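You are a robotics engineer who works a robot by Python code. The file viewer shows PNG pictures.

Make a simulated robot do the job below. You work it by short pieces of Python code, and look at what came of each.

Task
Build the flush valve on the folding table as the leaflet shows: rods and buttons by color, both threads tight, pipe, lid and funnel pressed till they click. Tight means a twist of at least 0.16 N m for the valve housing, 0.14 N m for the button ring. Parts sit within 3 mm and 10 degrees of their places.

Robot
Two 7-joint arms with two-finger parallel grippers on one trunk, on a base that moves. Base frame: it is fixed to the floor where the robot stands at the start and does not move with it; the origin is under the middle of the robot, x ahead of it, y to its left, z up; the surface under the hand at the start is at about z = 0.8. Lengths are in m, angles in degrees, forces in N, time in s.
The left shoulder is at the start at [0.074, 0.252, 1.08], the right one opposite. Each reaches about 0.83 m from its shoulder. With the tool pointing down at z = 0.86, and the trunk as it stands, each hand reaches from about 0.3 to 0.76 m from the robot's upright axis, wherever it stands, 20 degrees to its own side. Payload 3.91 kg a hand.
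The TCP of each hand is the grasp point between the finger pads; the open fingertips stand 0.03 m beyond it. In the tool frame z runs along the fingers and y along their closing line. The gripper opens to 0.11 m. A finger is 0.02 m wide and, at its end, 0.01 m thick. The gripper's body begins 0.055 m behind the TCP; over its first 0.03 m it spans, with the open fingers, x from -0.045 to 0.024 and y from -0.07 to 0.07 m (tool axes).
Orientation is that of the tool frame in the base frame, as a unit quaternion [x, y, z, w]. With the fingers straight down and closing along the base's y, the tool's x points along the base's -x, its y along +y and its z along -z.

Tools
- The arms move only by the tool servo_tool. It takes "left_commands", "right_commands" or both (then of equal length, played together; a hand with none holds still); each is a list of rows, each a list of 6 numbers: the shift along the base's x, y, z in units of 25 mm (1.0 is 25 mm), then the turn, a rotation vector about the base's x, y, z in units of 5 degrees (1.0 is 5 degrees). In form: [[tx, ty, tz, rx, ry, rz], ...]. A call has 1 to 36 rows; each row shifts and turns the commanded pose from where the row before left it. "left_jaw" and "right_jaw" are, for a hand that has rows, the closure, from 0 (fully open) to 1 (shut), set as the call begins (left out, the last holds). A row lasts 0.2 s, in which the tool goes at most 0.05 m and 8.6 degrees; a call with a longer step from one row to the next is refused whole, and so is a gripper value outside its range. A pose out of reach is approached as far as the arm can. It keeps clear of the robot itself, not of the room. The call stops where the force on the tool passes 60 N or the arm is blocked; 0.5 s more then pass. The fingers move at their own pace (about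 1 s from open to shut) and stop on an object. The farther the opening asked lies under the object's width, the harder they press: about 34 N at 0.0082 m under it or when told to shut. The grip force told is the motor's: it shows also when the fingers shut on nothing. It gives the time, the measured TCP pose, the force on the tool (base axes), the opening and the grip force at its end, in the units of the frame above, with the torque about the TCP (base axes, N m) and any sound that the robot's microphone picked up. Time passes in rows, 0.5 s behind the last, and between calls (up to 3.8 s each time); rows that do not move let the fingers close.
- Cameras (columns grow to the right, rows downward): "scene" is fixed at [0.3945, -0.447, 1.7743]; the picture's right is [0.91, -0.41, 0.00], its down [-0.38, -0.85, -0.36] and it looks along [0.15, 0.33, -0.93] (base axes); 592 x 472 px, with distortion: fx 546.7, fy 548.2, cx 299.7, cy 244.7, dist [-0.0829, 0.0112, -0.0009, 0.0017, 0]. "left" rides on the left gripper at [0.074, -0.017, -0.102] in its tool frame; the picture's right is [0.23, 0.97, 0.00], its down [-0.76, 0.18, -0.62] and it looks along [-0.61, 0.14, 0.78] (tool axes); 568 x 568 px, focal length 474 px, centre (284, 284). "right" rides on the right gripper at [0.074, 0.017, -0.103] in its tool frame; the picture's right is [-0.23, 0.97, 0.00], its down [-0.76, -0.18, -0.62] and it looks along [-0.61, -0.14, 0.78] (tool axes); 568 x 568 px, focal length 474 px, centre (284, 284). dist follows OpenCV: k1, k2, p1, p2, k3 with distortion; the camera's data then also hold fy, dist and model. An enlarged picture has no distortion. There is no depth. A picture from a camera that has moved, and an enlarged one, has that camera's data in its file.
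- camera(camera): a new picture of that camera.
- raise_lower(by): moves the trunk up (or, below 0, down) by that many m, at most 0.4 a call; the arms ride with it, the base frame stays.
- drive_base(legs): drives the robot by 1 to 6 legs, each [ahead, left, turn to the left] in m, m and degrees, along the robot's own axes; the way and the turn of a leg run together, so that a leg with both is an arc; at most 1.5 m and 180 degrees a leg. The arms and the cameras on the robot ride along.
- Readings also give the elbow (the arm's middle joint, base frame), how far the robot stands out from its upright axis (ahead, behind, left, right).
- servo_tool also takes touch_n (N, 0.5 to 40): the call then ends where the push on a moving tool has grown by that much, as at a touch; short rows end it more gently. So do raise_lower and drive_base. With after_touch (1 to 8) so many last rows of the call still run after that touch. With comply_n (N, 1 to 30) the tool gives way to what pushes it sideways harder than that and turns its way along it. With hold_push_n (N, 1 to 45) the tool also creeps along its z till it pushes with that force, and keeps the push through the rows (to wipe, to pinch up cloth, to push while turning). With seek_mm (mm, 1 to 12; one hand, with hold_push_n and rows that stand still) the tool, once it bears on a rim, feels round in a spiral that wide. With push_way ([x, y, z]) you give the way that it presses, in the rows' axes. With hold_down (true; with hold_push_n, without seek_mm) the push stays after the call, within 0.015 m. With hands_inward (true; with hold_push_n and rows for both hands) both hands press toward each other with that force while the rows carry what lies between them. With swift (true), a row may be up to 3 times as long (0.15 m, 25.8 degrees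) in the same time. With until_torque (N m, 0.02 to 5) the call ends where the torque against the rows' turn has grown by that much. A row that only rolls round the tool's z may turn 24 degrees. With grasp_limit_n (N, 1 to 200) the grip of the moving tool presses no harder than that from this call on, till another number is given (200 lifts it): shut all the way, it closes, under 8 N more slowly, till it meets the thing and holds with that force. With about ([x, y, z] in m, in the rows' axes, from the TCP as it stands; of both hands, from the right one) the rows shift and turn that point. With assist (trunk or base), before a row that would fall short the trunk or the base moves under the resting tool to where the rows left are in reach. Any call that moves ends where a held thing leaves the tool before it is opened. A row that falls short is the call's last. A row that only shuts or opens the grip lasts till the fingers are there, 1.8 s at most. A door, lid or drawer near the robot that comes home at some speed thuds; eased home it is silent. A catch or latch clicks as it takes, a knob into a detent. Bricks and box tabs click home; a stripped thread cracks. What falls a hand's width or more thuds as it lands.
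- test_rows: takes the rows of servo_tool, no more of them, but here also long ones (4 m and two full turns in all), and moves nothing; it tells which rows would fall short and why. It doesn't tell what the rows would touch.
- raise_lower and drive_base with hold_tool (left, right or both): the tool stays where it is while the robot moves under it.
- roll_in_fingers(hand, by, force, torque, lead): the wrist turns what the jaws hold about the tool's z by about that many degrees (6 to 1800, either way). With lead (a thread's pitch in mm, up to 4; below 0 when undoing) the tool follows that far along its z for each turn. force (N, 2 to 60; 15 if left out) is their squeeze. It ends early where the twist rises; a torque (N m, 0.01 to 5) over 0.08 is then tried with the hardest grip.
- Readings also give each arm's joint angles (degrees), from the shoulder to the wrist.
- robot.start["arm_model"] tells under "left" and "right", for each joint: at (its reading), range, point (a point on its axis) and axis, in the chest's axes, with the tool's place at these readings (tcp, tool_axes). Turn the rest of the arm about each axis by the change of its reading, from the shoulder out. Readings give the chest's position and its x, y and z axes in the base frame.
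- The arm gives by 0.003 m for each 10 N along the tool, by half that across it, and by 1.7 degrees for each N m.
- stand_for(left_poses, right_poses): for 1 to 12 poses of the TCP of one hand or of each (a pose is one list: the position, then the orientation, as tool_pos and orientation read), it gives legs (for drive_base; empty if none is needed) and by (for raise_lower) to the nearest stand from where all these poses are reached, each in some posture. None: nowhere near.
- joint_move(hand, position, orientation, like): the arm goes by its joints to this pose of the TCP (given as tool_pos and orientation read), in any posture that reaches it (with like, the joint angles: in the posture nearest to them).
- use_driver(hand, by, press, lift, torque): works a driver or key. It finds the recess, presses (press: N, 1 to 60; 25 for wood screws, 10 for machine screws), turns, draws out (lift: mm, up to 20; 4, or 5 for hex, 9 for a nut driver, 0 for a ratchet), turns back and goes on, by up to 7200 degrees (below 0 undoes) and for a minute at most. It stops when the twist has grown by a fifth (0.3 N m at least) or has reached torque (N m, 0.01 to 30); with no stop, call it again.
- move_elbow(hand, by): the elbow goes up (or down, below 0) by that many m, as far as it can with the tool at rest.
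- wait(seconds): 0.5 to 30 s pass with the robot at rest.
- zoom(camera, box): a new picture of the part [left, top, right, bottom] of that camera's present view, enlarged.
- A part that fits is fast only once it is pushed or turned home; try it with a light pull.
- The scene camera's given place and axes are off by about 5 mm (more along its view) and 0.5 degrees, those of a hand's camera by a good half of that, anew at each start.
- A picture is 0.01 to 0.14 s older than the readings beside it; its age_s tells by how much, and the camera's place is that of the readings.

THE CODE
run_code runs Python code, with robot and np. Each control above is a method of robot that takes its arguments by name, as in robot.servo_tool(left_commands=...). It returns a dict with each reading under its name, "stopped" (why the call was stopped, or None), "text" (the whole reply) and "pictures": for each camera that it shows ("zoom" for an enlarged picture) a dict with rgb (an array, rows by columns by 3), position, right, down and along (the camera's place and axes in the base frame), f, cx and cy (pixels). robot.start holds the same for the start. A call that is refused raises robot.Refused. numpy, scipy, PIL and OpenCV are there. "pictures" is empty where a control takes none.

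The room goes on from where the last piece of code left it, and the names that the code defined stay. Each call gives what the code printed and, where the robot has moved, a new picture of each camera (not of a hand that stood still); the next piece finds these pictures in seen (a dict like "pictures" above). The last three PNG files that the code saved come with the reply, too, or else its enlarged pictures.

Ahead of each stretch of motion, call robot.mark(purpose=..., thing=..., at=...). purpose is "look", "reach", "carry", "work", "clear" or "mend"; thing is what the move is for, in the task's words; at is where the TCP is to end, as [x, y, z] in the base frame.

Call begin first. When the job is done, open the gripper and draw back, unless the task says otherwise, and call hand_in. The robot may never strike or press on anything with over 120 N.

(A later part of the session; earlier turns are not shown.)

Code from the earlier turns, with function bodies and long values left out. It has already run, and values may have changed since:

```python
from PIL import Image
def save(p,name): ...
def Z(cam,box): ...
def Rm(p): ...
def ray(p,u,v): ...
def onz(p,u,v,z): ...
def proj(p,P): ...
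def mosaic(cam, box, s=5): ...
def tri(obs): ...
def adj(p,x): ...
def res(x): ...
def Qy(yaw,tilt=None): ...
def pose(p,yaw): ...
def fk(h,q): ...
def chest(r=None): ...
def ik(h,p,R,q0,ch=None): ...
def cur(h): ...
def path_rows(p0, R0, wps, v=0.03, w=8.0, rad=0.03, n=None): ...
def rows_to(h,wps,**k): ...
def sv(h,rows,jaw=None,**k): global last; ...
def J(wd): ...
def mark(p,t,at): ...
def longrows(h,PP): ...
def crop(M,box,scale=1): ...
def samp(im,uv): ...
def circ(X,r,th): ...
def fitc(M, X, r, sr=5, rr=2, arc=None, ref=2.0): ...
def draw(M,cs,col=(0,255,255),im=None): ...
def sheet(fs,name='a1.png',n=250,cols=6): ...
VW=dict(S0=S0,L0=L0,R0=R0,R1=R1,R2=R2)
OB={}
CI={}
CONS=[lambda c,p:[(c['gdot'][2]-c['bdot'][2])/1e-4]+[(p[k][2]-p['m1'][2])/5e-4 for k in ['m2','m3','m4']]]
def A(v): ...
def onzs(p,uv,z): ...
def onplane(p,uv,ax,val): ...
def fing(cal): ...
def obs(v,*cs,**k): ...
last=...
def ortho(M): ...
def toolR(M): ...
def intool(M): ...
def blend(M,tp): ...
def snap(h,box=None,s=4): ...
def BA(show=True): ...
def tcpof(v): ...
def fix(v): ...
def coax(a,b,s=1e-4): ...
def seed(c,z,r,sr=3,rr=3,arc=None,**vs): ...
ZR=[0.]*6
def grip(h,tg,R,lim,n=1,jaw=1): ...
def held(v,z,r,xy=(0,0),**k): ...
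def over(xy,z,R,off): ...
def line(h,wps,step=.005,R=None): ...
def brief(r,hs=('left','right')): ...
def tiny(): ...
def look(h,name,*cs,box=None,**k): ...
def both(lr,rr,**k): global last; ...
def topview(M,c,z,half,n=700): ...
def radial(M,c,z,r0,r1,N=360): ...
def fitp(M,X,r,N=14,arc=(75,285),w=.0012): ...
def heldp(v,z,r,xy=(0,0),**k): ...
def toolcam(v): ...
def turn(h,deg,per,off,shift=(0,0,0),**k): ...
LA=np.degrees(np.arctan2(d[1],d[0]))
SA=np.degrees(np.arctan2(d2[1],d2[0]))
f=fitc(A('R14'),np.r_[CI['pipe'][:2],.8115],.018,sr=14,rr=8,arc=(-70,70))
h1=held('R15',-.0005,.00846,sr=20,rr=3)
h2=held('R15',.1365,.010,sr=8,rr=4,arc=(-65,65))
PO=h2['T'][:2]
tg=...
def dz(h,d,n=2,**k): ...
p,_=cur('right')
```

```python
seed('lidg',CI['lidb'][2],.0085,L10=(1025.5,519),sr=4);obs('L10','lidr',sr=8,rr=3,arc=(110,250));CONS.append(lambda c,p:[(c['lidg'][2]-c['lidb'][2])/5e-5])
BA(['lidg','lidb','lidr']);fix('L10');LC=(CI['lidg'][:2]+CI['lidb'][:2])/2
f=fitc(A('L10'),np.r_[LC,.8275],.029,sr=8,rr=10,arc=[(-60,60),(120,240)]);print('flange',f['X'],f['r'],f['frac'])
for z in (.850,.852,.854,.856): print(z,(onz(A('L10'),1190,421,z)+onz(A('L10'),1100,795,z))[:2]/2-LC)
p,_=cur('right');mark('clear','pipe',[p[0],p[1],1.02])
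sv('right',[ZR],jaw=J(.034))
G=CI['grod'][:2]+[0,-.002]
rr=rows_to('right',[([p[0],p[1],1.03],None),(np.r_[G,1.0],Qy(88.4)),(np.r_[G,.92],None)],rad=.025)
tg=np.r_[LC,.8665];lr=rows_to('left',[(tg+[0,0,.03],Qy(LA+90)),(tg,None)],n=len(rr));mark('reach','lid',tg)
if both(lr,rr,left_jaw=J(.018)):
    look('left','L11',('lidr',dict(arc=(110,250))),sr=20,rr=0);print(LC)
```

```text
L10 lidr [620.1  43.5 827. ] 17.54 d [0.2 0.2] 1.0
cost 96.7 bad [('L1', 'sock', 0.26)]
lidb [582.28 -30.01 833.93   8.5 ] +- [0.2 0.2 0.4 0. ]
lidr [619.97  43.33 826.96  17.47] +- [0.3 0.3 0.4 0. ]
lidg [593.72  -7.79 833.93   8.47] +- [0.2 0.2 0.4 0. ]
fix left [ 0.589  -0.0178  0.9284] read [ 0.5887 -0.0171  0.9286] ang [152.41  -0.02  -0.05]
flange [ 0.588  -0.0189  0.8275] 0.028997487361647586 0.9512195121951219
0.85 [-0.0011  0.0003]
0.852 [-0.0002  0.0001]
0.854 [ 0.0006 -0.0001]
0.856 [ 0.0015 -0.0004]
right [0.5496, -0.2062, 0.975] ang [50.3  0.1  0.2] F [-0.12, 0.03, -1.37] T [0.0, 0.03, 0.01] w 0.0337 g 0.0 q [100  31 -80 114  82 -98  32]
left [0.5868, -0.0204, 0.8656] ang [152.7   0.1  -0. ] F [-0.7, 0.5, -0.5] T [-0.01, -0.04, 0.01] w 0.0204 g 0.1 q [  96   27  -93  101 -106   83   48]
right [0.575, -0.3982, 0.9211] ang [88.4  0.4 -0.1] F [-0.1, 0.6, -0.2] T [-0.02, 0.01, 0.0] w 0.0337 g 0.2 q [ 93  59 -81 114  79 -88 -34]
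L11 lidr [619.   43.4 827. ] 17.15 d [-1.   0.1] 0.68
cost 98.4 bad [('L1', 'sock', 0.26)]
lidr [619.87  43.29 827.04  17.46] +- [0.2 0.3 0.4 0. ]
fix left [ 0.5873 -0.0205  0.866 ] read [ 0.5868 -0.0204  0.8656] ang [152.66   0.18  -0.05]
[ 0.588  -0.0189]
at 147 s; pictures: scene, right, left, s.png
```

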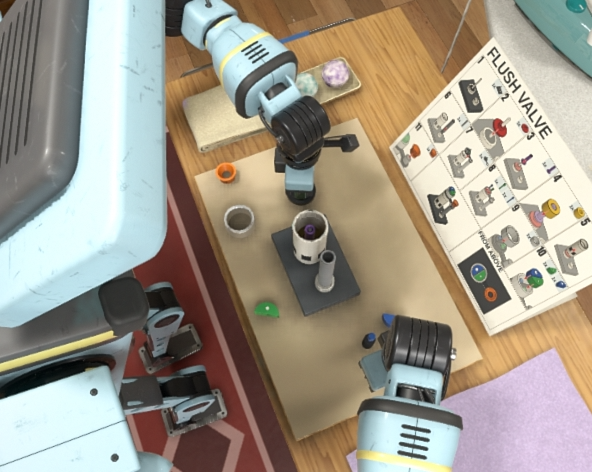

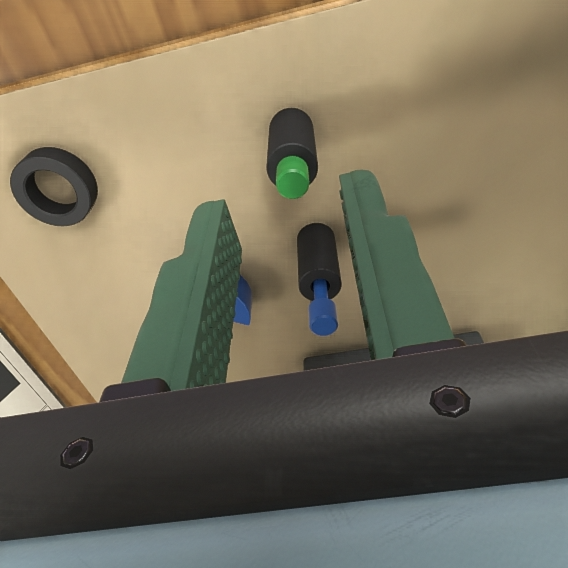

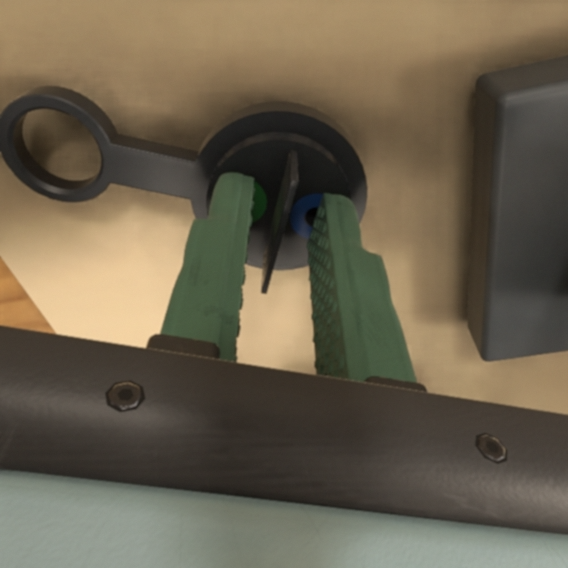

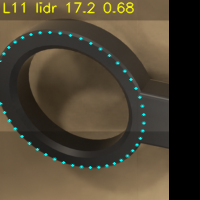

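```python
VW['S1']=mosaic('scene',[205,150,370,325],5)
CI['hous2']=np.r_[CI['seat'][:2],.944,.029];CI['pipe2']=np.r_[CI['sock'][:2],.974,.00846]
f=fitp(A('S1'),CI['hous2'],.029);OB['S1','hous2']=f;print(f['X'],f['r'],f['frac'])
f=fitp(A('R15'),CI['hous2'],.029,arc=(90,180));print(f['X'],f['r'],f['frac'])
obs('S1','pipe2',sr=5,rr=1);obs('S1','sock',sr=4,rr=0,arc=(-90,90));print(CI['seat'])
mark('reach','lid',np.r_[LC,.866])
sv('left',rows_to('left',[(np.r_[LC,.8655],None)],n=1)+[ZR]*2,jaw=1,grasp_limit_n=200)
AX=CI['seat'][:2].copy();mark('carry','lid',np.r_[AX,.99])
sv('left',rows_to('left',[(np.r_[LC,.88],None),(np.r_[LC+[-.003,-.01],1.045],Qy(60)),(np.r_[AX,1.048],Qy(SA+90)),(np.r_[AX,1.036],None)],rad=.05))
VW['L12']=snap('left');save(crop(VW['L12'],[0,0,1800,1100],.7),'s.png')
```

```text
[ 0.5522 -0.1381  0.944 ] 0.029107936755243872 0.8142857142857143
[ 0.5545 -0.1386  0.944 ] 0.026439620676418748 0.5888888888888889
S1 pipe2 [ 549.9 -208.1  974. ] 8.42 d [0.4 0.3] 1.0
S1 sock [ 550.  -207.3  853.4] 17.26 d [0.5 1.1] 0.82
[ 0.5515 -0.1384  0.8509  0.0188]
left [0.5866, -0.0201, 0.8645] ang [152.7  -0.   -0.1] F [0.76, 0.1, 2.19] T [-0.04, -0.02, 0.03] w 0.0011 g 34.2 q [  96   27  -93  101 -106   83   48]
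left [0.5533, -0.1358, 1.0367] ang [-1.3 -0.1 -0.2] F [0.7, -0.2, -0.5] T [0.02, 0.02, 0.0] w 0.0011 g 34.0 q [113  10 -84  98 -88  96 -92]
at 153 s; pictures: scene, left, s.png
```

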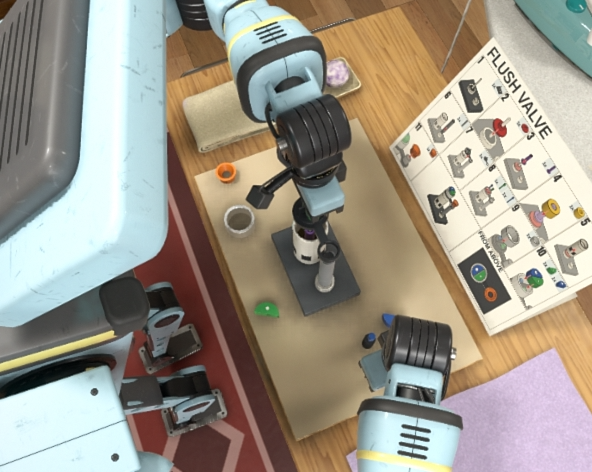

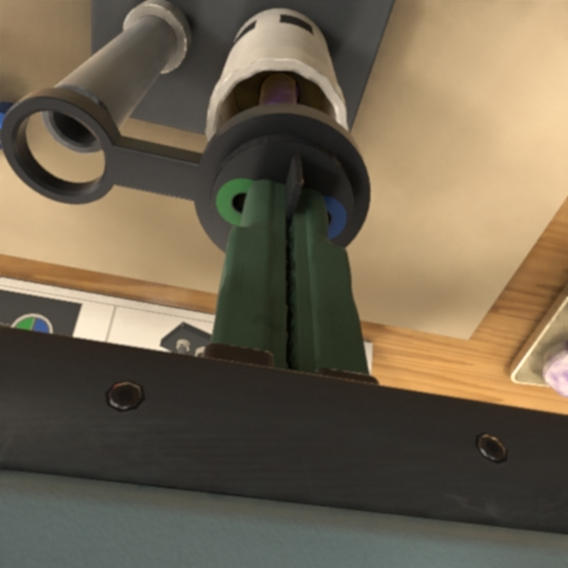

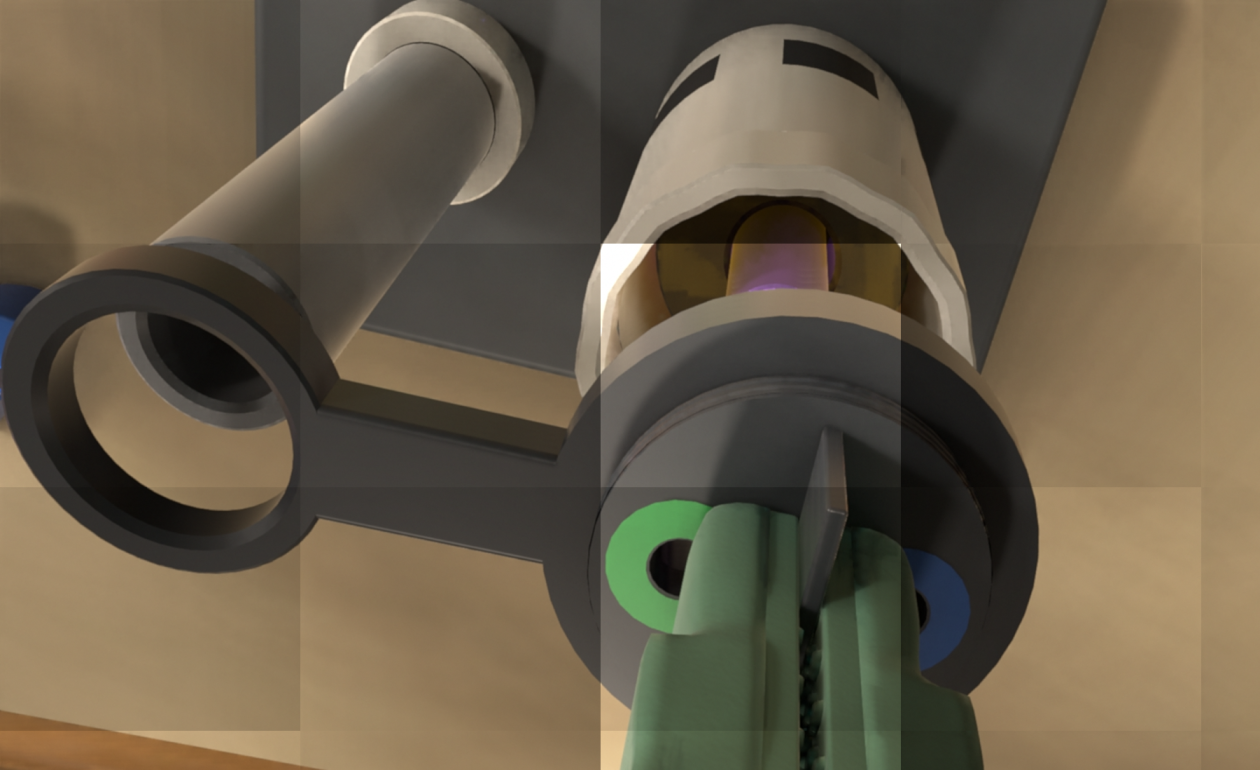

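```python
OB.pop(('S1','sock'));coax('hous2','seat',2e-4);coax('pipe2','sock',2e-4)
CI['housf']=np.r_[CI['seat'][:2],.8365,.029];coax('housf','seat');CONS.append(lambda c,p:[(c['housf'][3]-.029)/5e-5,(c['hous2'][3]-.029)/5e-5,(c['pipe2'][3]-.00846)/3e-5])
obs('L12','housf',sr=12,rr=0,arc=(-65,65));obs('R15','housf',sr=12,rr=0,arc=(-55,65));obs('L12','pipe2',sr=14,rr=0,arc=(110,250))
f=fitp(A('L12'),CI['hous2'],.029,arc=[(-100,-75),(75,90)]);print(f['X'],f['r'],f['frac'])
BA(['housf','hous2','pipe2']);fix('L12')
h1=held('L12',.0375,.029,sr=20,rr=3,arc=[(-45,125),(235,262)]);h2=held('L12',.038,.01747,xy=(0,-.07),sr=24,rr=3,arc=(115,260))
print(h1['X'],h2['X']);sheet({**{k:OB[k] for k in OB if k[0]=='L12'},'a':h1,'b':h2},'s.png',n=280)
```

```text
L12 housf [ 552.9 -138.3  836.5] 29.13 d [1.5 0.1] 1.0
R15 housf [ 551.6 -138.4  836.5] 29.0 d [0.1 0. ] 1.0
L12 pipe2 [ 551.3 -209.   974. ] 8.46 d [ 1.8 -0.6] 0.45
[ 0.5532 -0.1387  0.944 ] 0.029195601128630597 0.775
cost 103.0 bad [('L1', 'sock', 0.26)]
hous2 [ 551.82 -138.59  945.5    29.01] +- [0.2 0.2 0.6 0. ]
pipe2 [ 549.63 -208.47  975.19    8.45] +- [0.2 0.2 0.5 0. ]
housf [ 551.62 -138.47  836.9    29.  ] +- [0.2 0.2 0.6 0. ]
fix left [ 0.5525 -0.136   1.0369] read [ 0.5533 -0.1358  1.0367] ang [-1.22 -0.1  -0.2 ]
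held: at given z [-0.06  0.12 37.5 ] r 28.99 by radius [-0.08  0.13 37.54] 0.84
held: at given z [ -0.18 -69.88  38.  ] r 17.41 by radius [ -0.43 -70.06  38.47] 0.84
[ 0.5527 -0.136   0.9994] [ 0.5513 -0.206   0.999 ]
at 153 s; pictures: s.png
```

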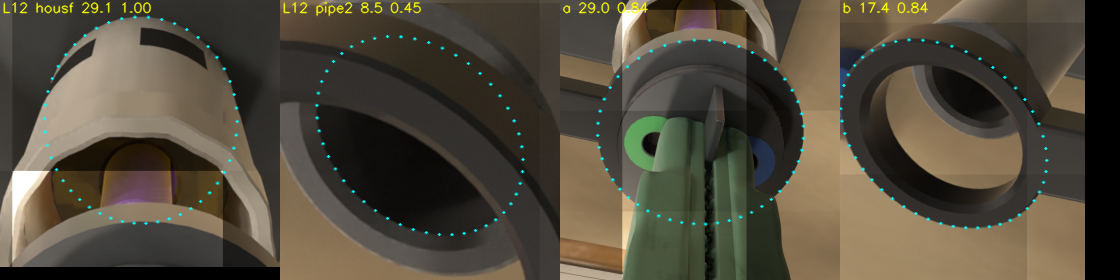

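```python
AX=CI['hous2'][:2].copy();RL=Qy(-1.75);tg=over(AX,1.003,RL,[-.0001,.0001])
r=sv('left',line('left',[np.r_[tg[:2],1.028],tg],R=RL)+[ZR]*2,touch_n=5)
look('left','L13',('housf',dict(arc=(-65,65))),('pipe2',dict(arc=None)),rr=0,sr=12);print(tg)
```

```text
left [0.5519, -0.1371, 1.0008] ang [-1.7  0.   0.3] F [0.2, 0.04, -0.32] T [-0.06, 0.01, 0.0] w 0.0011 g 34.0 q [110   9 -87  98 -91  93 -93]
L13 housf [ 550.8 -137.7  836.9] 28.96 d [-0.8  0.8] 1.0
L13 pipe2 [ 548.9 -207.5  975.2] 8.38 d [-0.8  1. ] 1.0
cost 105.4 bad [('L1', 'sock', 0.26)]
pipe2 [ 549.65 -208.41  975.02    8.44] +- [0.2 0.2 0.4 0. ]
housf [ 551.59 -138.41  836.81   29.01] +- [0.2 0.2 0.5 0. ]
fix left [ 0.5521 -0.1377  1.0018] read [ 0.5519 -0.1371  1.0008] ang [-1.81  0.04  0.32]
[ 0.5517 -0.1387  1.003 ]
at 155 s; pictures: scene, left, s.png
```

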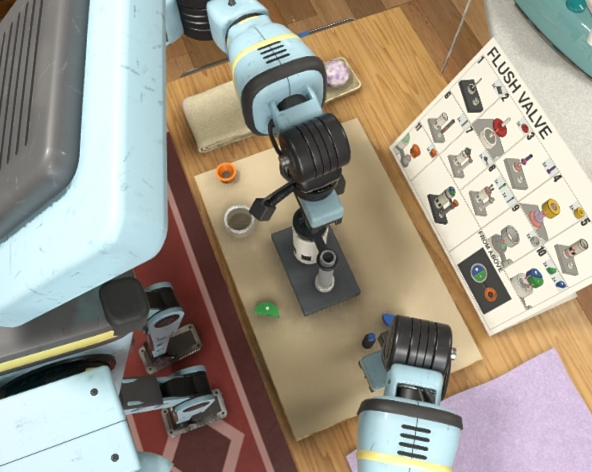

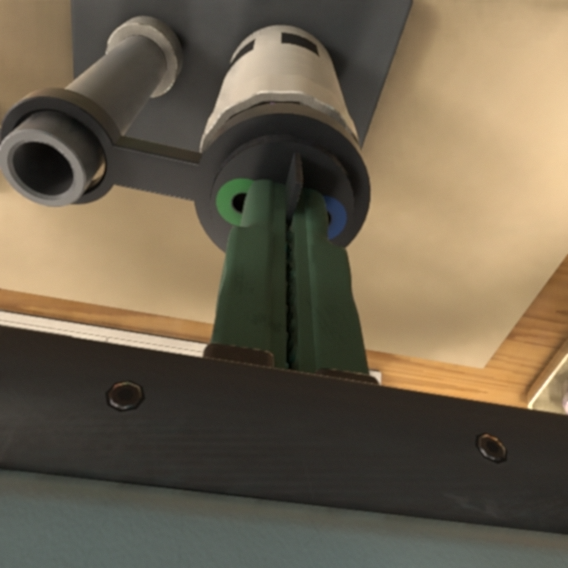

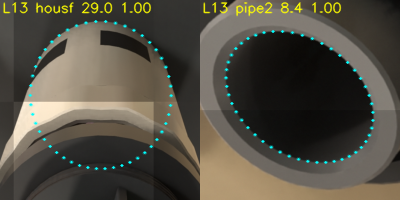

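```python
tg=over(CI['hous2'][:2],.981,RL,[-.0001,.0001]);mark('work','lid',np.r_[tg[:2],.989])
r=sv('left',line('left',[np.r_[tg[:2],.9995],tg],step=.002,R=RL)+[ZR]*2,touch_n=16)
```

```text
left [0.5508, -0.1387, 0.9936] ang [-1.7  0.   0.1] F [1.0, 1.4, 0.8] T [0.05, 0.06, 0.02] w 0.0011 g 34.4 q [109   9 -87  98 -92  92 -93]
  stopped: stopped in row 10 (left hand): the force on the tool changed by as much as was asked; the commanded pose now lies on the row's line, as far along as the tool got []
at 157 s; pictures: scene, left
```

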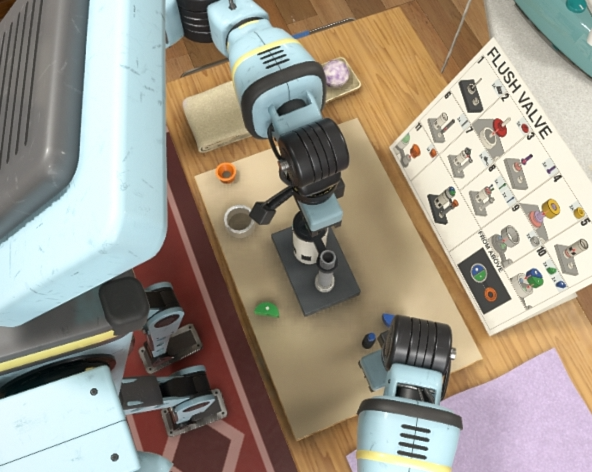

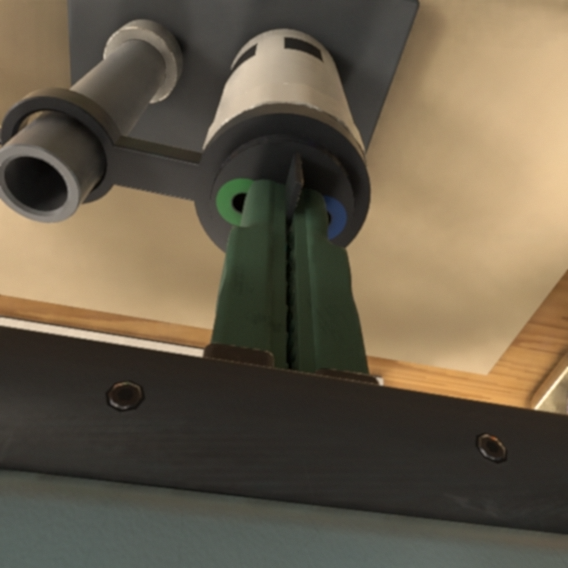

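```python
look('left','L14',('housf',dict(arc=(-65,65))),('pipe2',dict(arc=None)),rr=0,sr=12)
h1=held('L14',.0375,.029,sr=8,rr=3,arc=[(-45,125),(235,262)]);print(h1['X'],CI['hous2'])
if np.linalg.norm(h1['X'][:2]-CI['hous2'][:2])<.001:
    p,_=cur('left');r=sv('left',line('left',[p-[0,0,.02]],step=.0015)+[ZR]*2,touch_n=32)
```

```text
L14 housf [ 551.6 -138.6  836.8] 29.1 d [-0.  -0.2] 1.0
L14 pipe2 [ 549.9 -209.   975. ] 8.47 d [ 0.2 -0.6] 1.0
cost 106.5 bad [('L1', 'sock', 0.26)]
pipe2 [ 549.63 -208.45  975.17    8.43] +- [0.2 0.2 0.4 0. ]
housf [ 551.57 -138.42  836.9    29.01] +- [0.2 0.2 0.5 0. ]
fix left [ 0.5513 -0.1389  0.9939] read [ 0.5508 -0.1387  0.9936] ang [-1.75 -0.01  0.04]
held: at given z [-0.08  0.13 37.5 ] r 28.97 by radius [-0.15  0.14 37.63] 0.85
[ 0.5514 -0.1388  0.9564] [ 0.5518 -0.1386  0.9455  0.029 ]
left [0.5511, -0.1392, 0.9923] ang [-1.7  0.   0.1] F [-1.5, 1.4, -0.7] T [0.03, 0.08, 0.02] w 0.0011 g 33.4 q [109   9 -88  98 -92  92 -93]
  stopped: stopped in row 13 (left hand): the force on the tool changed by as much as was asked; the commanded pose now lies on the row's line, as far along as the tool got ['heard: snap']
at 160 s; pictures: scene, s.png
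```

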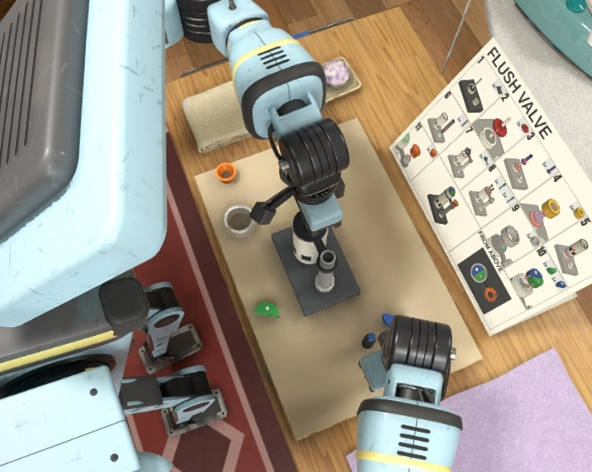

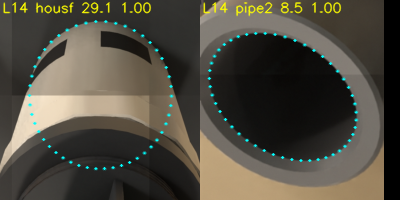

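```python
dz('left',.002)
X,e=tri([(A('S0'),(231,475)),(A('L0'),(909,182))]);print(X,e)
CI['ring']=np.r_[X,.027]
for v in ['S0','L0','L1']:
    for N in (12,14,16):
        f=fitp(A(v),CI['ring'],.027,N=N);print(v,N,f['X'],round(f['r'],5),round(f['ph'],1),round(f['frac'],2))
look('right','R16','grod','brod',sr=16,rr=1)
Image.fromarray(np.hstack([topview(A('L0'),X,X[2],.035,450),topview(A('L10'),X,X[2],.035,450)])).save('a1.png')
```

```text
left [0.5511, -0.1392, 0.9923] ang [-1.7  0.   0.1] F [1.26, 2.36, -4.98] T [0.09, 0.08, -0.05] w 0.0011 g 33.5 q [109   9 -88  98 -92  92 -93]
[ 0.4562 -0.0303  0.8359] [np.float64(0.95), np.float64(0.95)]
S0 12 [ 0.4564 -0.0296  0.8359] 0.02817 24.4 0.47
S0 14 [ 0.4564 -0.0297  0.8359] 0.02833 25.5 0.44
S0 16 [ 0.4564 -0.0296  0.8359] 0.02826 14.0 0.8
L0 12 [ 0.4562 -0.0304  0.8359] 0.02849 21.9 0.53
L0 14 [ 0.456  -0.0303  0.8359] 0.02851 4.0 0.55
L0 16 [ 0.4564 -0.0303  0.8359] 0.02843 14.2 0.8
L1 12 [ 0.4563 -0.0304  0.8359] 0.02829 15.6 0.4
L1 14 [ 0.4562 -0.0303  0.8359] 0.02835 0.8 0.5
L1 16 [ 0.4563 -0.0303  0.8359] 0.02845 14.3 0.86
R16 grod [ 574.4 -393.1  863.8] 6.02 d [0.1 0.8] 0.79
R16 brod [ 576.1 -333.2  876.9] 6.01 d [0.1 0.8] 0.62
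cost 107.7 bad [('L1', 'sock', 0.26)]
brod [ 576.01 -333.97  876.93    6.02] +- [0.2 0.2 0.3 0. ]
grod [ 574.33 -393.87  863.91    6.01] +- [0.3 0.2 0.4 0. ]
fix right [ 0.5757 -0.3973  0.9214] read [ 0.5763 -0.3961  0.9213] ang [88.4   0.2  -0.14]
at 161 s; pictures: scene, s.png, a1.png
```

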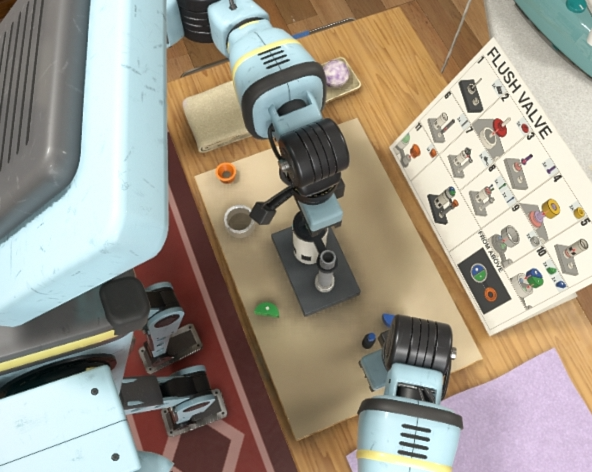

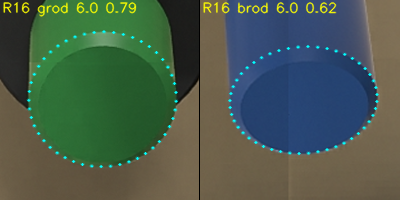

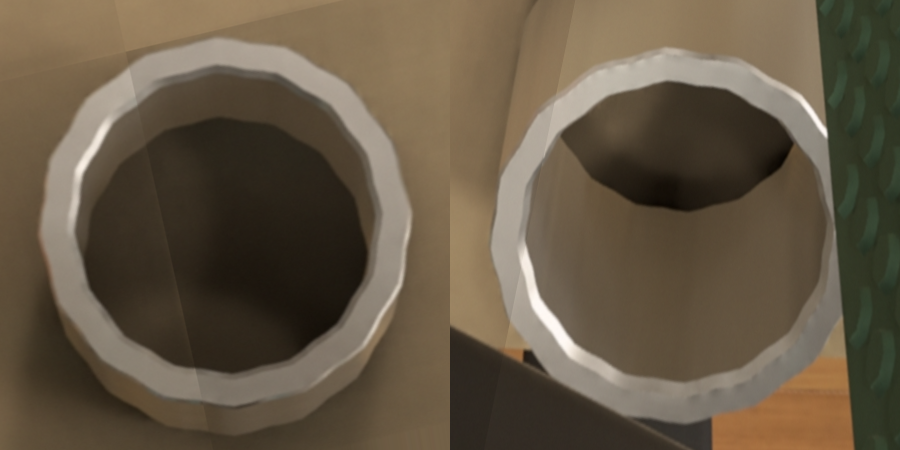

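```python
for v in ['S0','L0','L1']: OB[v,'ring']=fitp(A(v),CI['ring'],.0284,N=16)
OB['L10','ring']=fitp(A('L10'),CI['ring']+[-.001,0,0,0],.0287,N=16,arc=(80,200));print(OB['L10','ring']['frac'])
BA(['ring']);fix('R16');pr=cur('right')
p,_=cur('left');mark('clear','lid',[p[0],p[1],1.03])
sv('left',[[0,0,-.0015/.025,0,0,0],ZR],jaw=J(.03))
last['right_tool_pos']=pr[0]
lr=rows_to('left',[([p[0],p[1],1.025],None),([p[0]-.005,p[1]+.01,1.045],Qy(5)),([.465,.03,1.02],Qy(125)),([.46,.035,.96],Qy(149))],rad=.04)
tg=np.r_[CI['grod'][:2]+[0,-.002],.8855];rr=rows_to('right',[(tg+[0,0,.015],Qy(88.4)),(tg,None)],n=10);rr=[ZR]*(len(lr)-10)+rr;mark('reach','green rod',tg)
if both(lr,rr,left_jaw=J(.075),right_jaw=J(.028)):
    look('right','R17','grod','brod',sr=24,rr=1);print(tg)
```

```text
0.875
cost 115.1 bad [('L1', 'sock', 0.26)]
ring [456.07 -30.37 837.62  28.22] +- [0.2 0.2 0.4 0.1]
fix right [ 0.5756 -0.3973  0.9214] read [ 0.5763 -0.3961  0.9213] ang [88.4   0.2  -0.14]
left [0.5511, -0.1394, 0.9926] ang [-1.7  0.   0.1] F [0.2, -0.7, -0.8] T [0.02, 0.02, -0.01] w 0.03 g 0.1 q [109   9 -87  98 -92  92 -93]
left [0.4595, 0.0372, 0.9607] ang [148.8  -0.1   0. ] F [-0.4, -0.1, 0.7] T [-0.02, -0.03, 0.05] w 0.0755 g 0.0 q [105  42 -90 136 -97  90  62]
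right [0.574, -0.3975, 0.8857] ang [88.5 -0.2  0.1] F [-0.1, 0.0, 0.2] T [0.01, 0.0, -0.02] w 0.0281 g 0.1 q [ 90  58 -82 112  75 -84 -34]
R17 grod [ 574.3 -394.4  863.9] 6.02 d [-0.  -0.5] 0.8
R17 brod [ 574.5 -332.7  876.9] 5.93 d [-1.5  1.3] 0.29
drop ('R17', 'brod')
cost 115.5 bad [('L1', 'sock', 0.26)]
brod [ 576.03 -334.02  876.88    6.02] +- [0.2 0.2 0.3 0. ]
grod [ 574.35 -393.93  863.87    6.01] +- [0.2 0.2 0.3 0. ]
fix right [ 0.5742 -0.3965  0.8853] read [ 0.574  -0.3975  0.8857] ang [88.43 -0.23 -0.04]
[ 0.5743 -0.3959  0.8855]
at 167 s; pictures: scene, right, left, s.png
```

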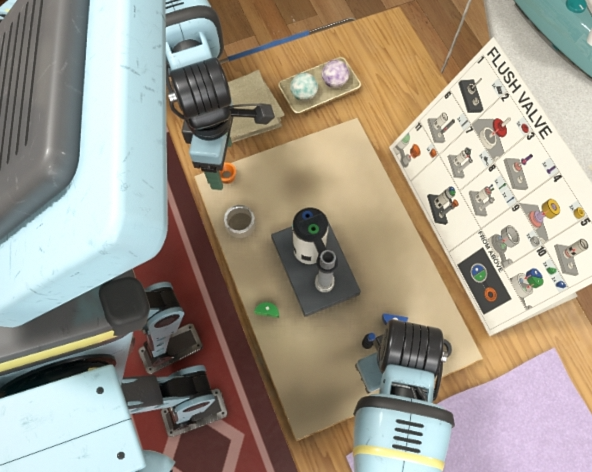

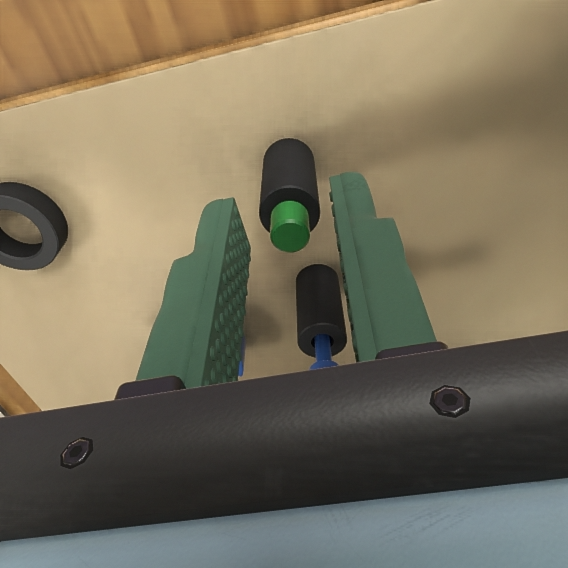

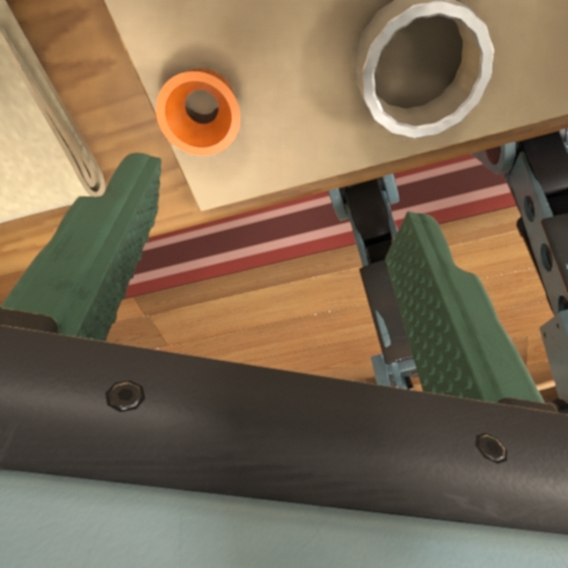

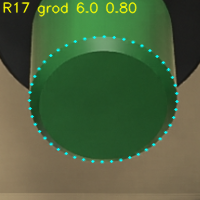

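```python
VW['S2']=mosaic('scene',[262,195,360,300],6)
u=np.array([np.cos(np.radians(SA)),np.sin(np.radians(SA))]);AX=CI['hous2'][:2].copy()
CI['hg']=np.r_[AX+.0125*u,.9612,.0085];CI['hb']=np.r_[AX-.0125*u,.9612,.0085]
obs('S2','hb','pipe2',sr=4,rr=1);obs('S2','hg',sr=4,rr=1)
CONS.append(lambda c,p:[(c['hg'][2]-c['hb'][2])/1e-4,(c['hg'][3]-.0085)/3e-5,(c['hb'][3]-.0085)/3e-5]+list(((c['hg'][:2]+c['hb'][:2])/2-c['hous2'][:2])/3e-4))
sv('right',[ZR]*2,jaw=1,grasp_limit_n=15)
if .008<last['right_gripper_width']<.013:
    p,_=cur('right');tg=np.r_[CI['hg'][:2]+[0,-.0035],1.05];mark('carry','green rod',np.r_[tg[:2],.994])
    sv('right',rows_to('right',[(p+[0,0,.10],None),([.56,-.27,1.07],None),(np.r_[tg[:2],1.07],Qy(88.4)),(tg,None)],rad=.04))
    look('right','R18','pipe2',('hg',dict(arc=(-130,130))),sr=20,rr=1);save(crop(VW['R18'],[800,250,1500,1100]),'a1.png')
```

```text
S2 hb [ 552.  -125.8  961.2] 8.49 d [-0.1  0.3] 0.69
S2 pipe2 [ 549.5 -208.3  975.2] 8.4 d [-0.1  0.1] 1.0
S2 hg [ 551.2 -150.8  961.2] 8.49 d [-0.2  0.2] 1.0
right [0.574, -0.3976, 0.8857] ang [88.5 -0.2  0.1] F [-0.01, -0.05, -0.14] T [0.03, -0.01, -0.03] w 0.0111 g 16.0 q [ 90  58 -82 112  75 -84 -34]
right [0.5506, -0.1538, 1.0489] ang [88.4  0.   0. ] F [0.6, -1.0, 0.4] T [0.0, 0.0, 0.01] w 0.0111 g 15.5 q [111  22 -80 108  92 -99  -1]
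R18 pipe2 [ 549.5 -208.1  975.2] 8.45 d [-0.1  0.3] 0.56
R18 hg [ 551.1 -150.6  961.2] 8.47 d [-0.3  0.4] 1.0
cost 118.6 bad [('L1', 'sock', 0.26)]
pipe2 [ 549.56 -208.37  975.24    8.43] +- [0.2 0.2 0.4 0. ]
hg [ 551.15 -150.9   961.28    8.49] +- [0.2 0.3 0.7 0. ]
fix right [ 0.5498 -0.154   1.0482] read [ 0.5506 -0.1538  1.0489] ang [88.36 -0.02 -0.02]
at 172 s; pictures: scene, right, s.png, a1.png
```

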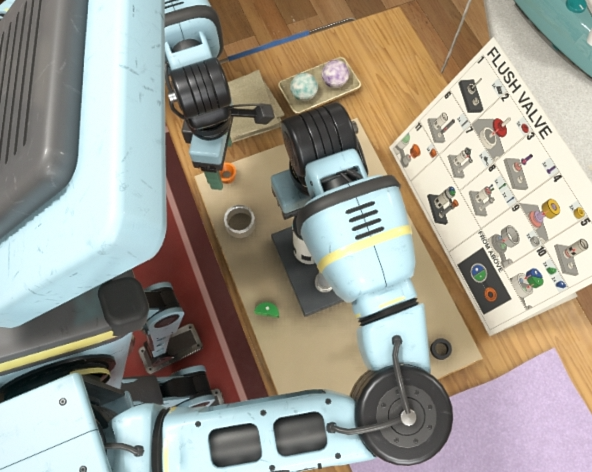

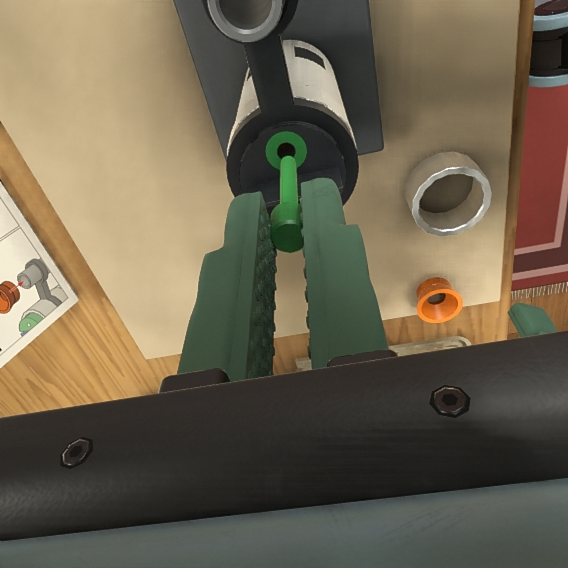

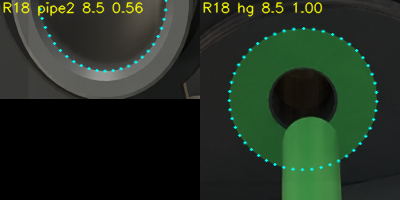

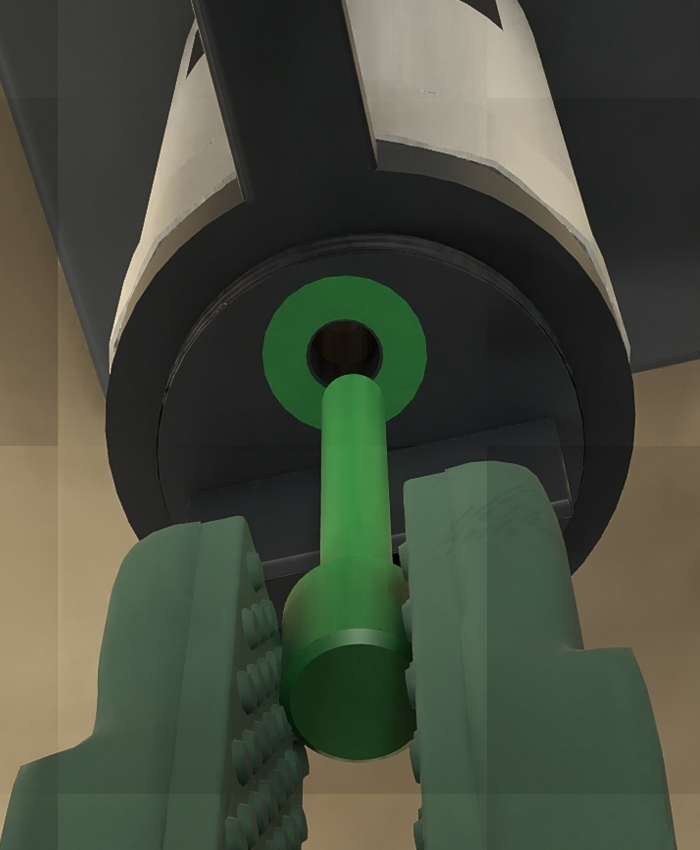

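```python
h1=held('R18',.0214,.006,xy=(-.0025,0),sr=14,rr=2,arc=[(-60,60),(130,220)]);h2=held('R18',.0728,.0029,xy=(-.0025,0),sr=12,rr=3,arc=(-85,85))
sheet(dict(a=h1,b=h2),'s.png',n=300)
```

```text
held: at given z [-2.67 -0.15 21.4 ] r 5.89 by radius [-4.14 -0.46 23.74] 0.57
held: at given z [-2.19 -0.19 72.8 ] r 3.0 by radius [ 0.29  0.34 67.16] 0.84
at 172 s; pictures: s.png
```

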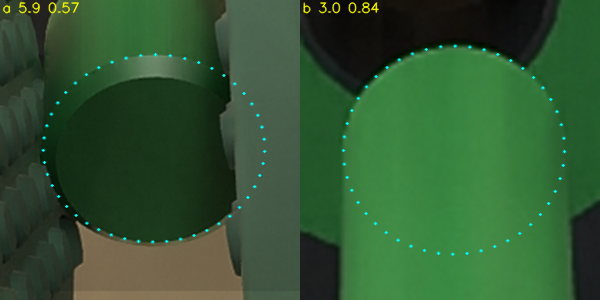

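```python
RO=[-.0023,-.0002];RR_=Qy(88.4)
tg=over(CI['hg'][:2],1.0385,RR_,RO)
sv('right',rows_to('right',[(tg,RR_)],n=3))
look('right','R19',('hg',dict(arc=(-130,130))),sr=14,rr=1)
p,R=cur('right');tip=p+R.apply([*RO,.0735]);e=CI['hg'][:2]-tip[:2];print('err',e,tip)
if np.linalg.norm(e)<.002:
    r=sv('right',line('right',[p+np.r_[e,-.002],np.r_[p[:2]+e,.995]],step=.004)+[ZR]*2,touch_n=5)
```

```text
right [0.5509, -0.1525, 1.0408] ang [88.4  0.1 -0.1] F [0.0, 0.4, 0.1] T [-0.02, -0.01, 0.01] w 0.0111 g 15.2 q [111  22 -82 108  92 -98  -2]
R19 hg [ 550.7 -150.7  961.3] 8.48 d [-0.5  0.2] 1.0
cost 119.1 bad [('L1', 'sock', 0.26)]
hg [ 551.11 -150.9   961.3     8.49] +- [0.2 0.3 0.7 0. ]
fix right [ 0.5514 -0.1528  1.04  ] read [ 0.5509 -0.1525  1.0408] ang [88.25  0.09 -0.01]
err [-0.0005 -0.0005] [ 0.5516 -0.1504  0.9665]
right [0.551, -0.1531, 0.9955] ang [88.4  0.1 -0.1] F [0.08, 0.43, -0.3] T [0.03, 0.0, -0.02] w 0.0111 g 16.1 q [107  22 -85 109  87 -95  -2]
at 176 s; pictures: scene, right, s.png
```

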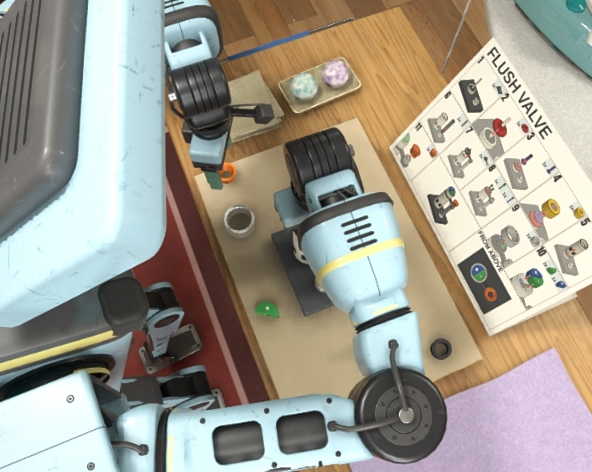

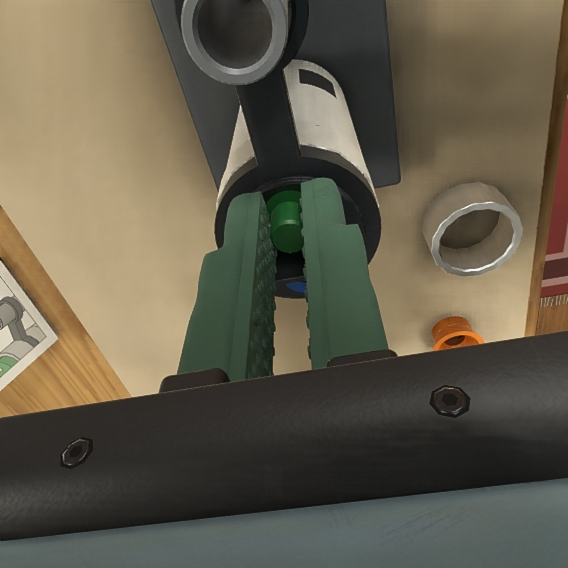

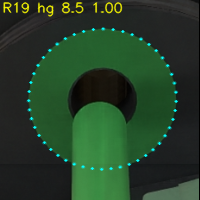

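```python
look('right','R20','pipe2',sr=20,rr=1)
p,_=cur('right');mark('clear','green rod',[p[0],p[1],1.03])
sv('right',[[0,0,-.001/.025,0,0,0],ZR],jaw=J(.028));last['right_tool_pos']=p-[0,0,.001]
B=CI['brod'][:2]+[0,.0025];mark('reach','blue rod',np.r_[B,.8985])
sv('right',rows_to('right',[([p[0],p[1],1.035],None),(np.r_[B+[0,.001],1.02],RR_),(np.r_[B+[0,.001],.8985],None)],rad=.03,v=.028))
look('right','R21','brod',sr=24,rr=1);print(B)
```

```text
R20 pipe2 [ 549.5 -208.4  975.3] 8.44 d [-0.1  0. ] 0.72
cost 119.1 bad [('L1', 'sock', 0.26)]
pipe2 [ 549.53 -208.38  975.28    8.43] +- [0.2 0.2 0.4 0. ]
fix right [ 0.5514 -0.153   0.9947] read [ 0.551  -0.1531  0.9955] ang [88.26  0.11 -0.05]
right [0.551, -0.1529, 0.9943] ang [88.4  0.1 -0.1] F [-0.8, 0.5, 0.1] T [0.01, 0.01, -0.01] w 0.0278 g 0.1 q [106  22 -85 109  87 -94  -2]
right [0.5776, -0.3308, 0.8988] ang [88.4  0.   0. ] F [0.4, 0.1, -0.3] T [-0.01, 0.01, -0.04] w 0.0278 g 0.0 q [ 95  49 -87 112  77 -85 -25]
R21 brod [ 576.4 -332.9  876.9] 6.05 d [0.4 1.1] 0.9
cost 120.4 bad [('L1', 'sock', 0.26)]
brod [ 575.98 -333.97  876.97    6.02] +- [0.2 0.2 0.3 0. ]
fix right [ 0.5769 -0.3323  0.8988] read [ 0.5776 -0.3308  0.8988] ang [88.33  0.08 -0.08]
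[ 0.576  -0.3315]
at 180 s; pictures: scene, right, s.png
```

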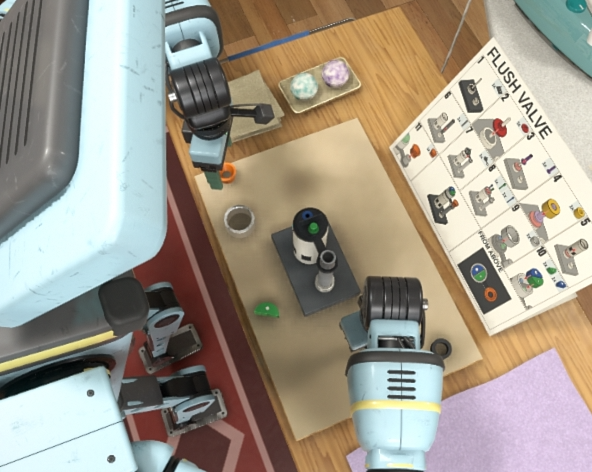

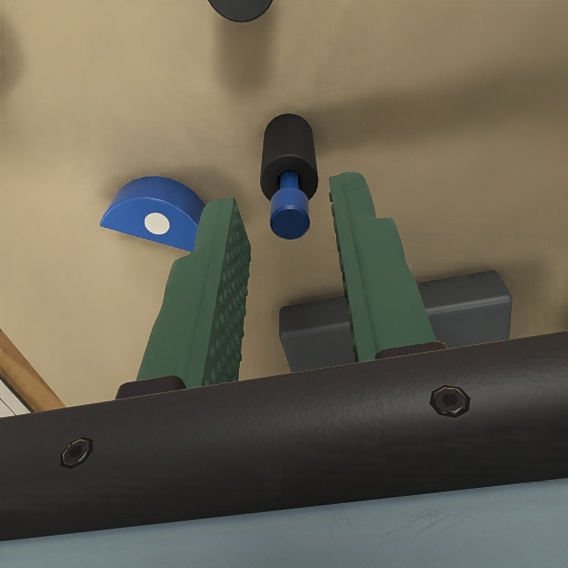

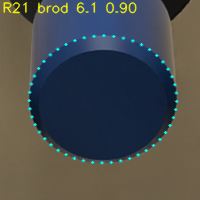

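```python
obs('R21','bdot',sr=12,rr=1);BA([]);fix('R21')
B=CI['brod'][:2]+[0,.0025]
sv('right',rows_to('right',[(np.r_[B,.8985],None)],n=1)+[ZR]*2,jaw=1,grasp_limit_n=15)
if .008<last['right_gripper_width']<.013:
    p,_=cur('right');tg=np.r_[CI['hb'][:2]+[0,.002],1.057];mark('carry','blue rod',np.r_[tg[:2],.994])
    sv('right',rows_to('right',[(p+[0,0,.11],None),([.562,-.26,1.085],None),(np.r_[tg[:2],1.088],RR_),(tg,None)],rad=.04))
    look('right','R22',('hb',dict(arc=[(55,135),(225,305)])),sr=16,rr=0)
    h1=held('R22',.0218,.006,xy=(.002,0),sr=14,rr=1,arc=[(-60,60),(130,220)]);h2=held('R22',.0862,.003,xy=(.002,0),sr=12,rr=2,arc=(-85,85))
    sheet(dict(a=h1,b=h2),'a2.png',n=200);save(crop(VW['R22'],[950,350,1350,750],1.5),'a1.png')
```

```text
R21 bdot [ 635.5 -320.3  831.1] 5.08 d [ 0.2 -0.1] 0.98
cost 121.2 bad [('L1', 'sock', 0.26)]
fix right [ 0.5769 -0.3321  0.8985] read [ 0.5776 -0.3308  0.8988] ang [88.33  0.09 -0.07]
right [0.5747, -0.3316, 0.8973] ang [88.4  0.2 -0.2] F [0.0, -0.12, 0.04] T [-0.02, 0.05, 0.0] w 0.0116 g 12.2 q [ 95  49 -87 113  77 -85 -25]
right [0.5514, -0.1222, 1.0588] ang [88.4  0.1 -0.1] F [-0.1, -0.7, 0.5] T [-0.02, 0.0, -0.02] w 0.0107 g 15.2 q [114  16 -82 104  94 -98   0]
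R22 hb [ 551.2 -126.1  961.3] 8.47 d [-0.7 -0.2] 0.94
cost 122.3 bad [('L1', 'sock', 0.26)]
hb [ 551.88 -125.85  961.24    8.5 ] +- [0.2 0.3 0.6 0. ]
fix right [ 0.5512 -0.1222  1.0585] read [ 0.5514 -0.1222  1.0588] ang [88.38  0.07 -0.01]
held: at given z [ 2.62 -0.09 21.8 ] r 6.03 by radius [ 2.95 -0.01 21.23] 0.82
held: at given z [ 3.32 -0.81 86.2 ] r 2.91 by radius [ 1.15 -1.32 91.91] 0.93
at 184 s; pictures: scene, right, s.png, a2.png, a1.png
```

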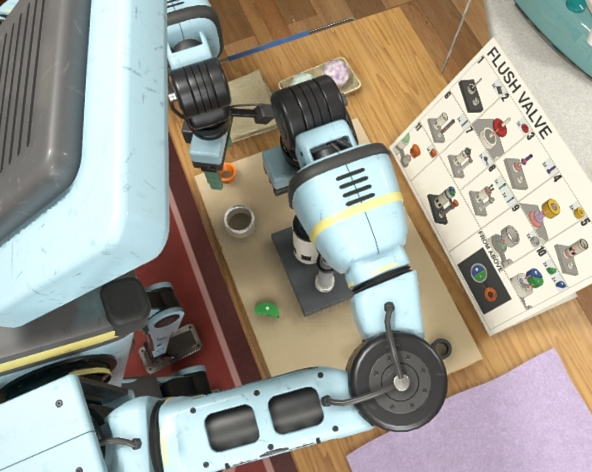

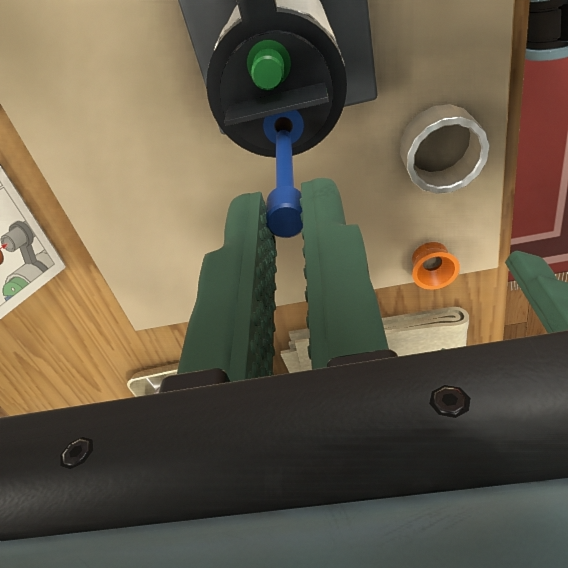

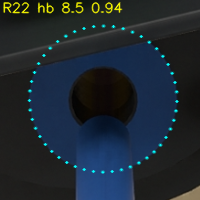

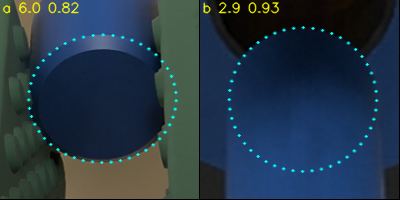

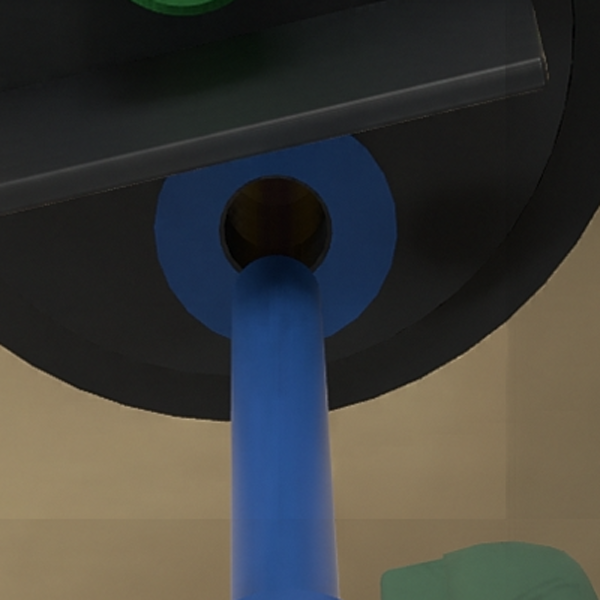

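```python
H=CI['hb'][:2]
r=sv('right',line('right',[over(H,1.054,RR_,[.0031,-.0008]),over(H,1.044,RR_,[.0031,-.0008]),over(H,.9945,RR_,[.0027,-.0002])],step=.004)+[ZR]*2,touch_n=5)
look('right','R23','pipe2',sr=20,rr=1)
```

```text
right [0.5531, -0.1235, 0.9947] ang [88.4  0.1 -0.1] F [-0.27, 0.02, -0.27] T [0.01, 0.02, -0.01] w 0.0107 g 15.2 q [108  17 -86 105  87 -94  -1]
R23 pipe2 [ 549.4 -209.2  975.3] 8.37 d [-0.1 -0.9] 0.24
drop ('R23', 'pipe2')
at 188 s; pictures: scene, right, t.png
```

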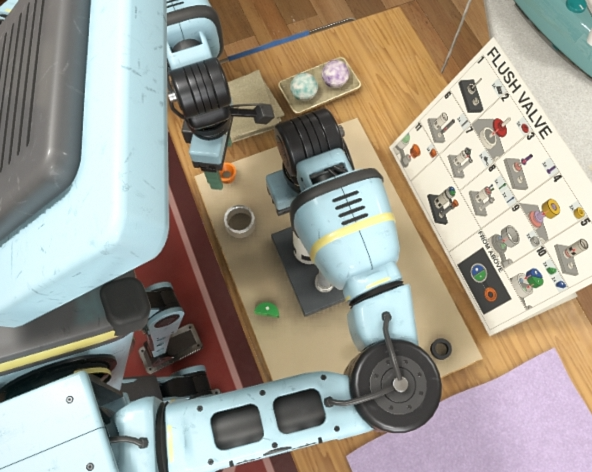

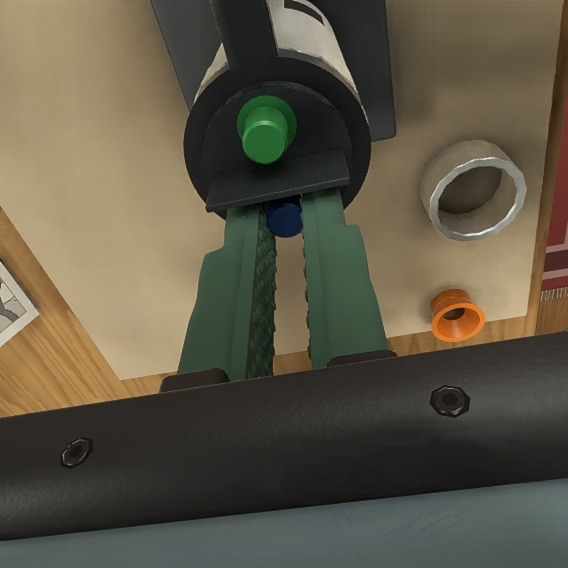

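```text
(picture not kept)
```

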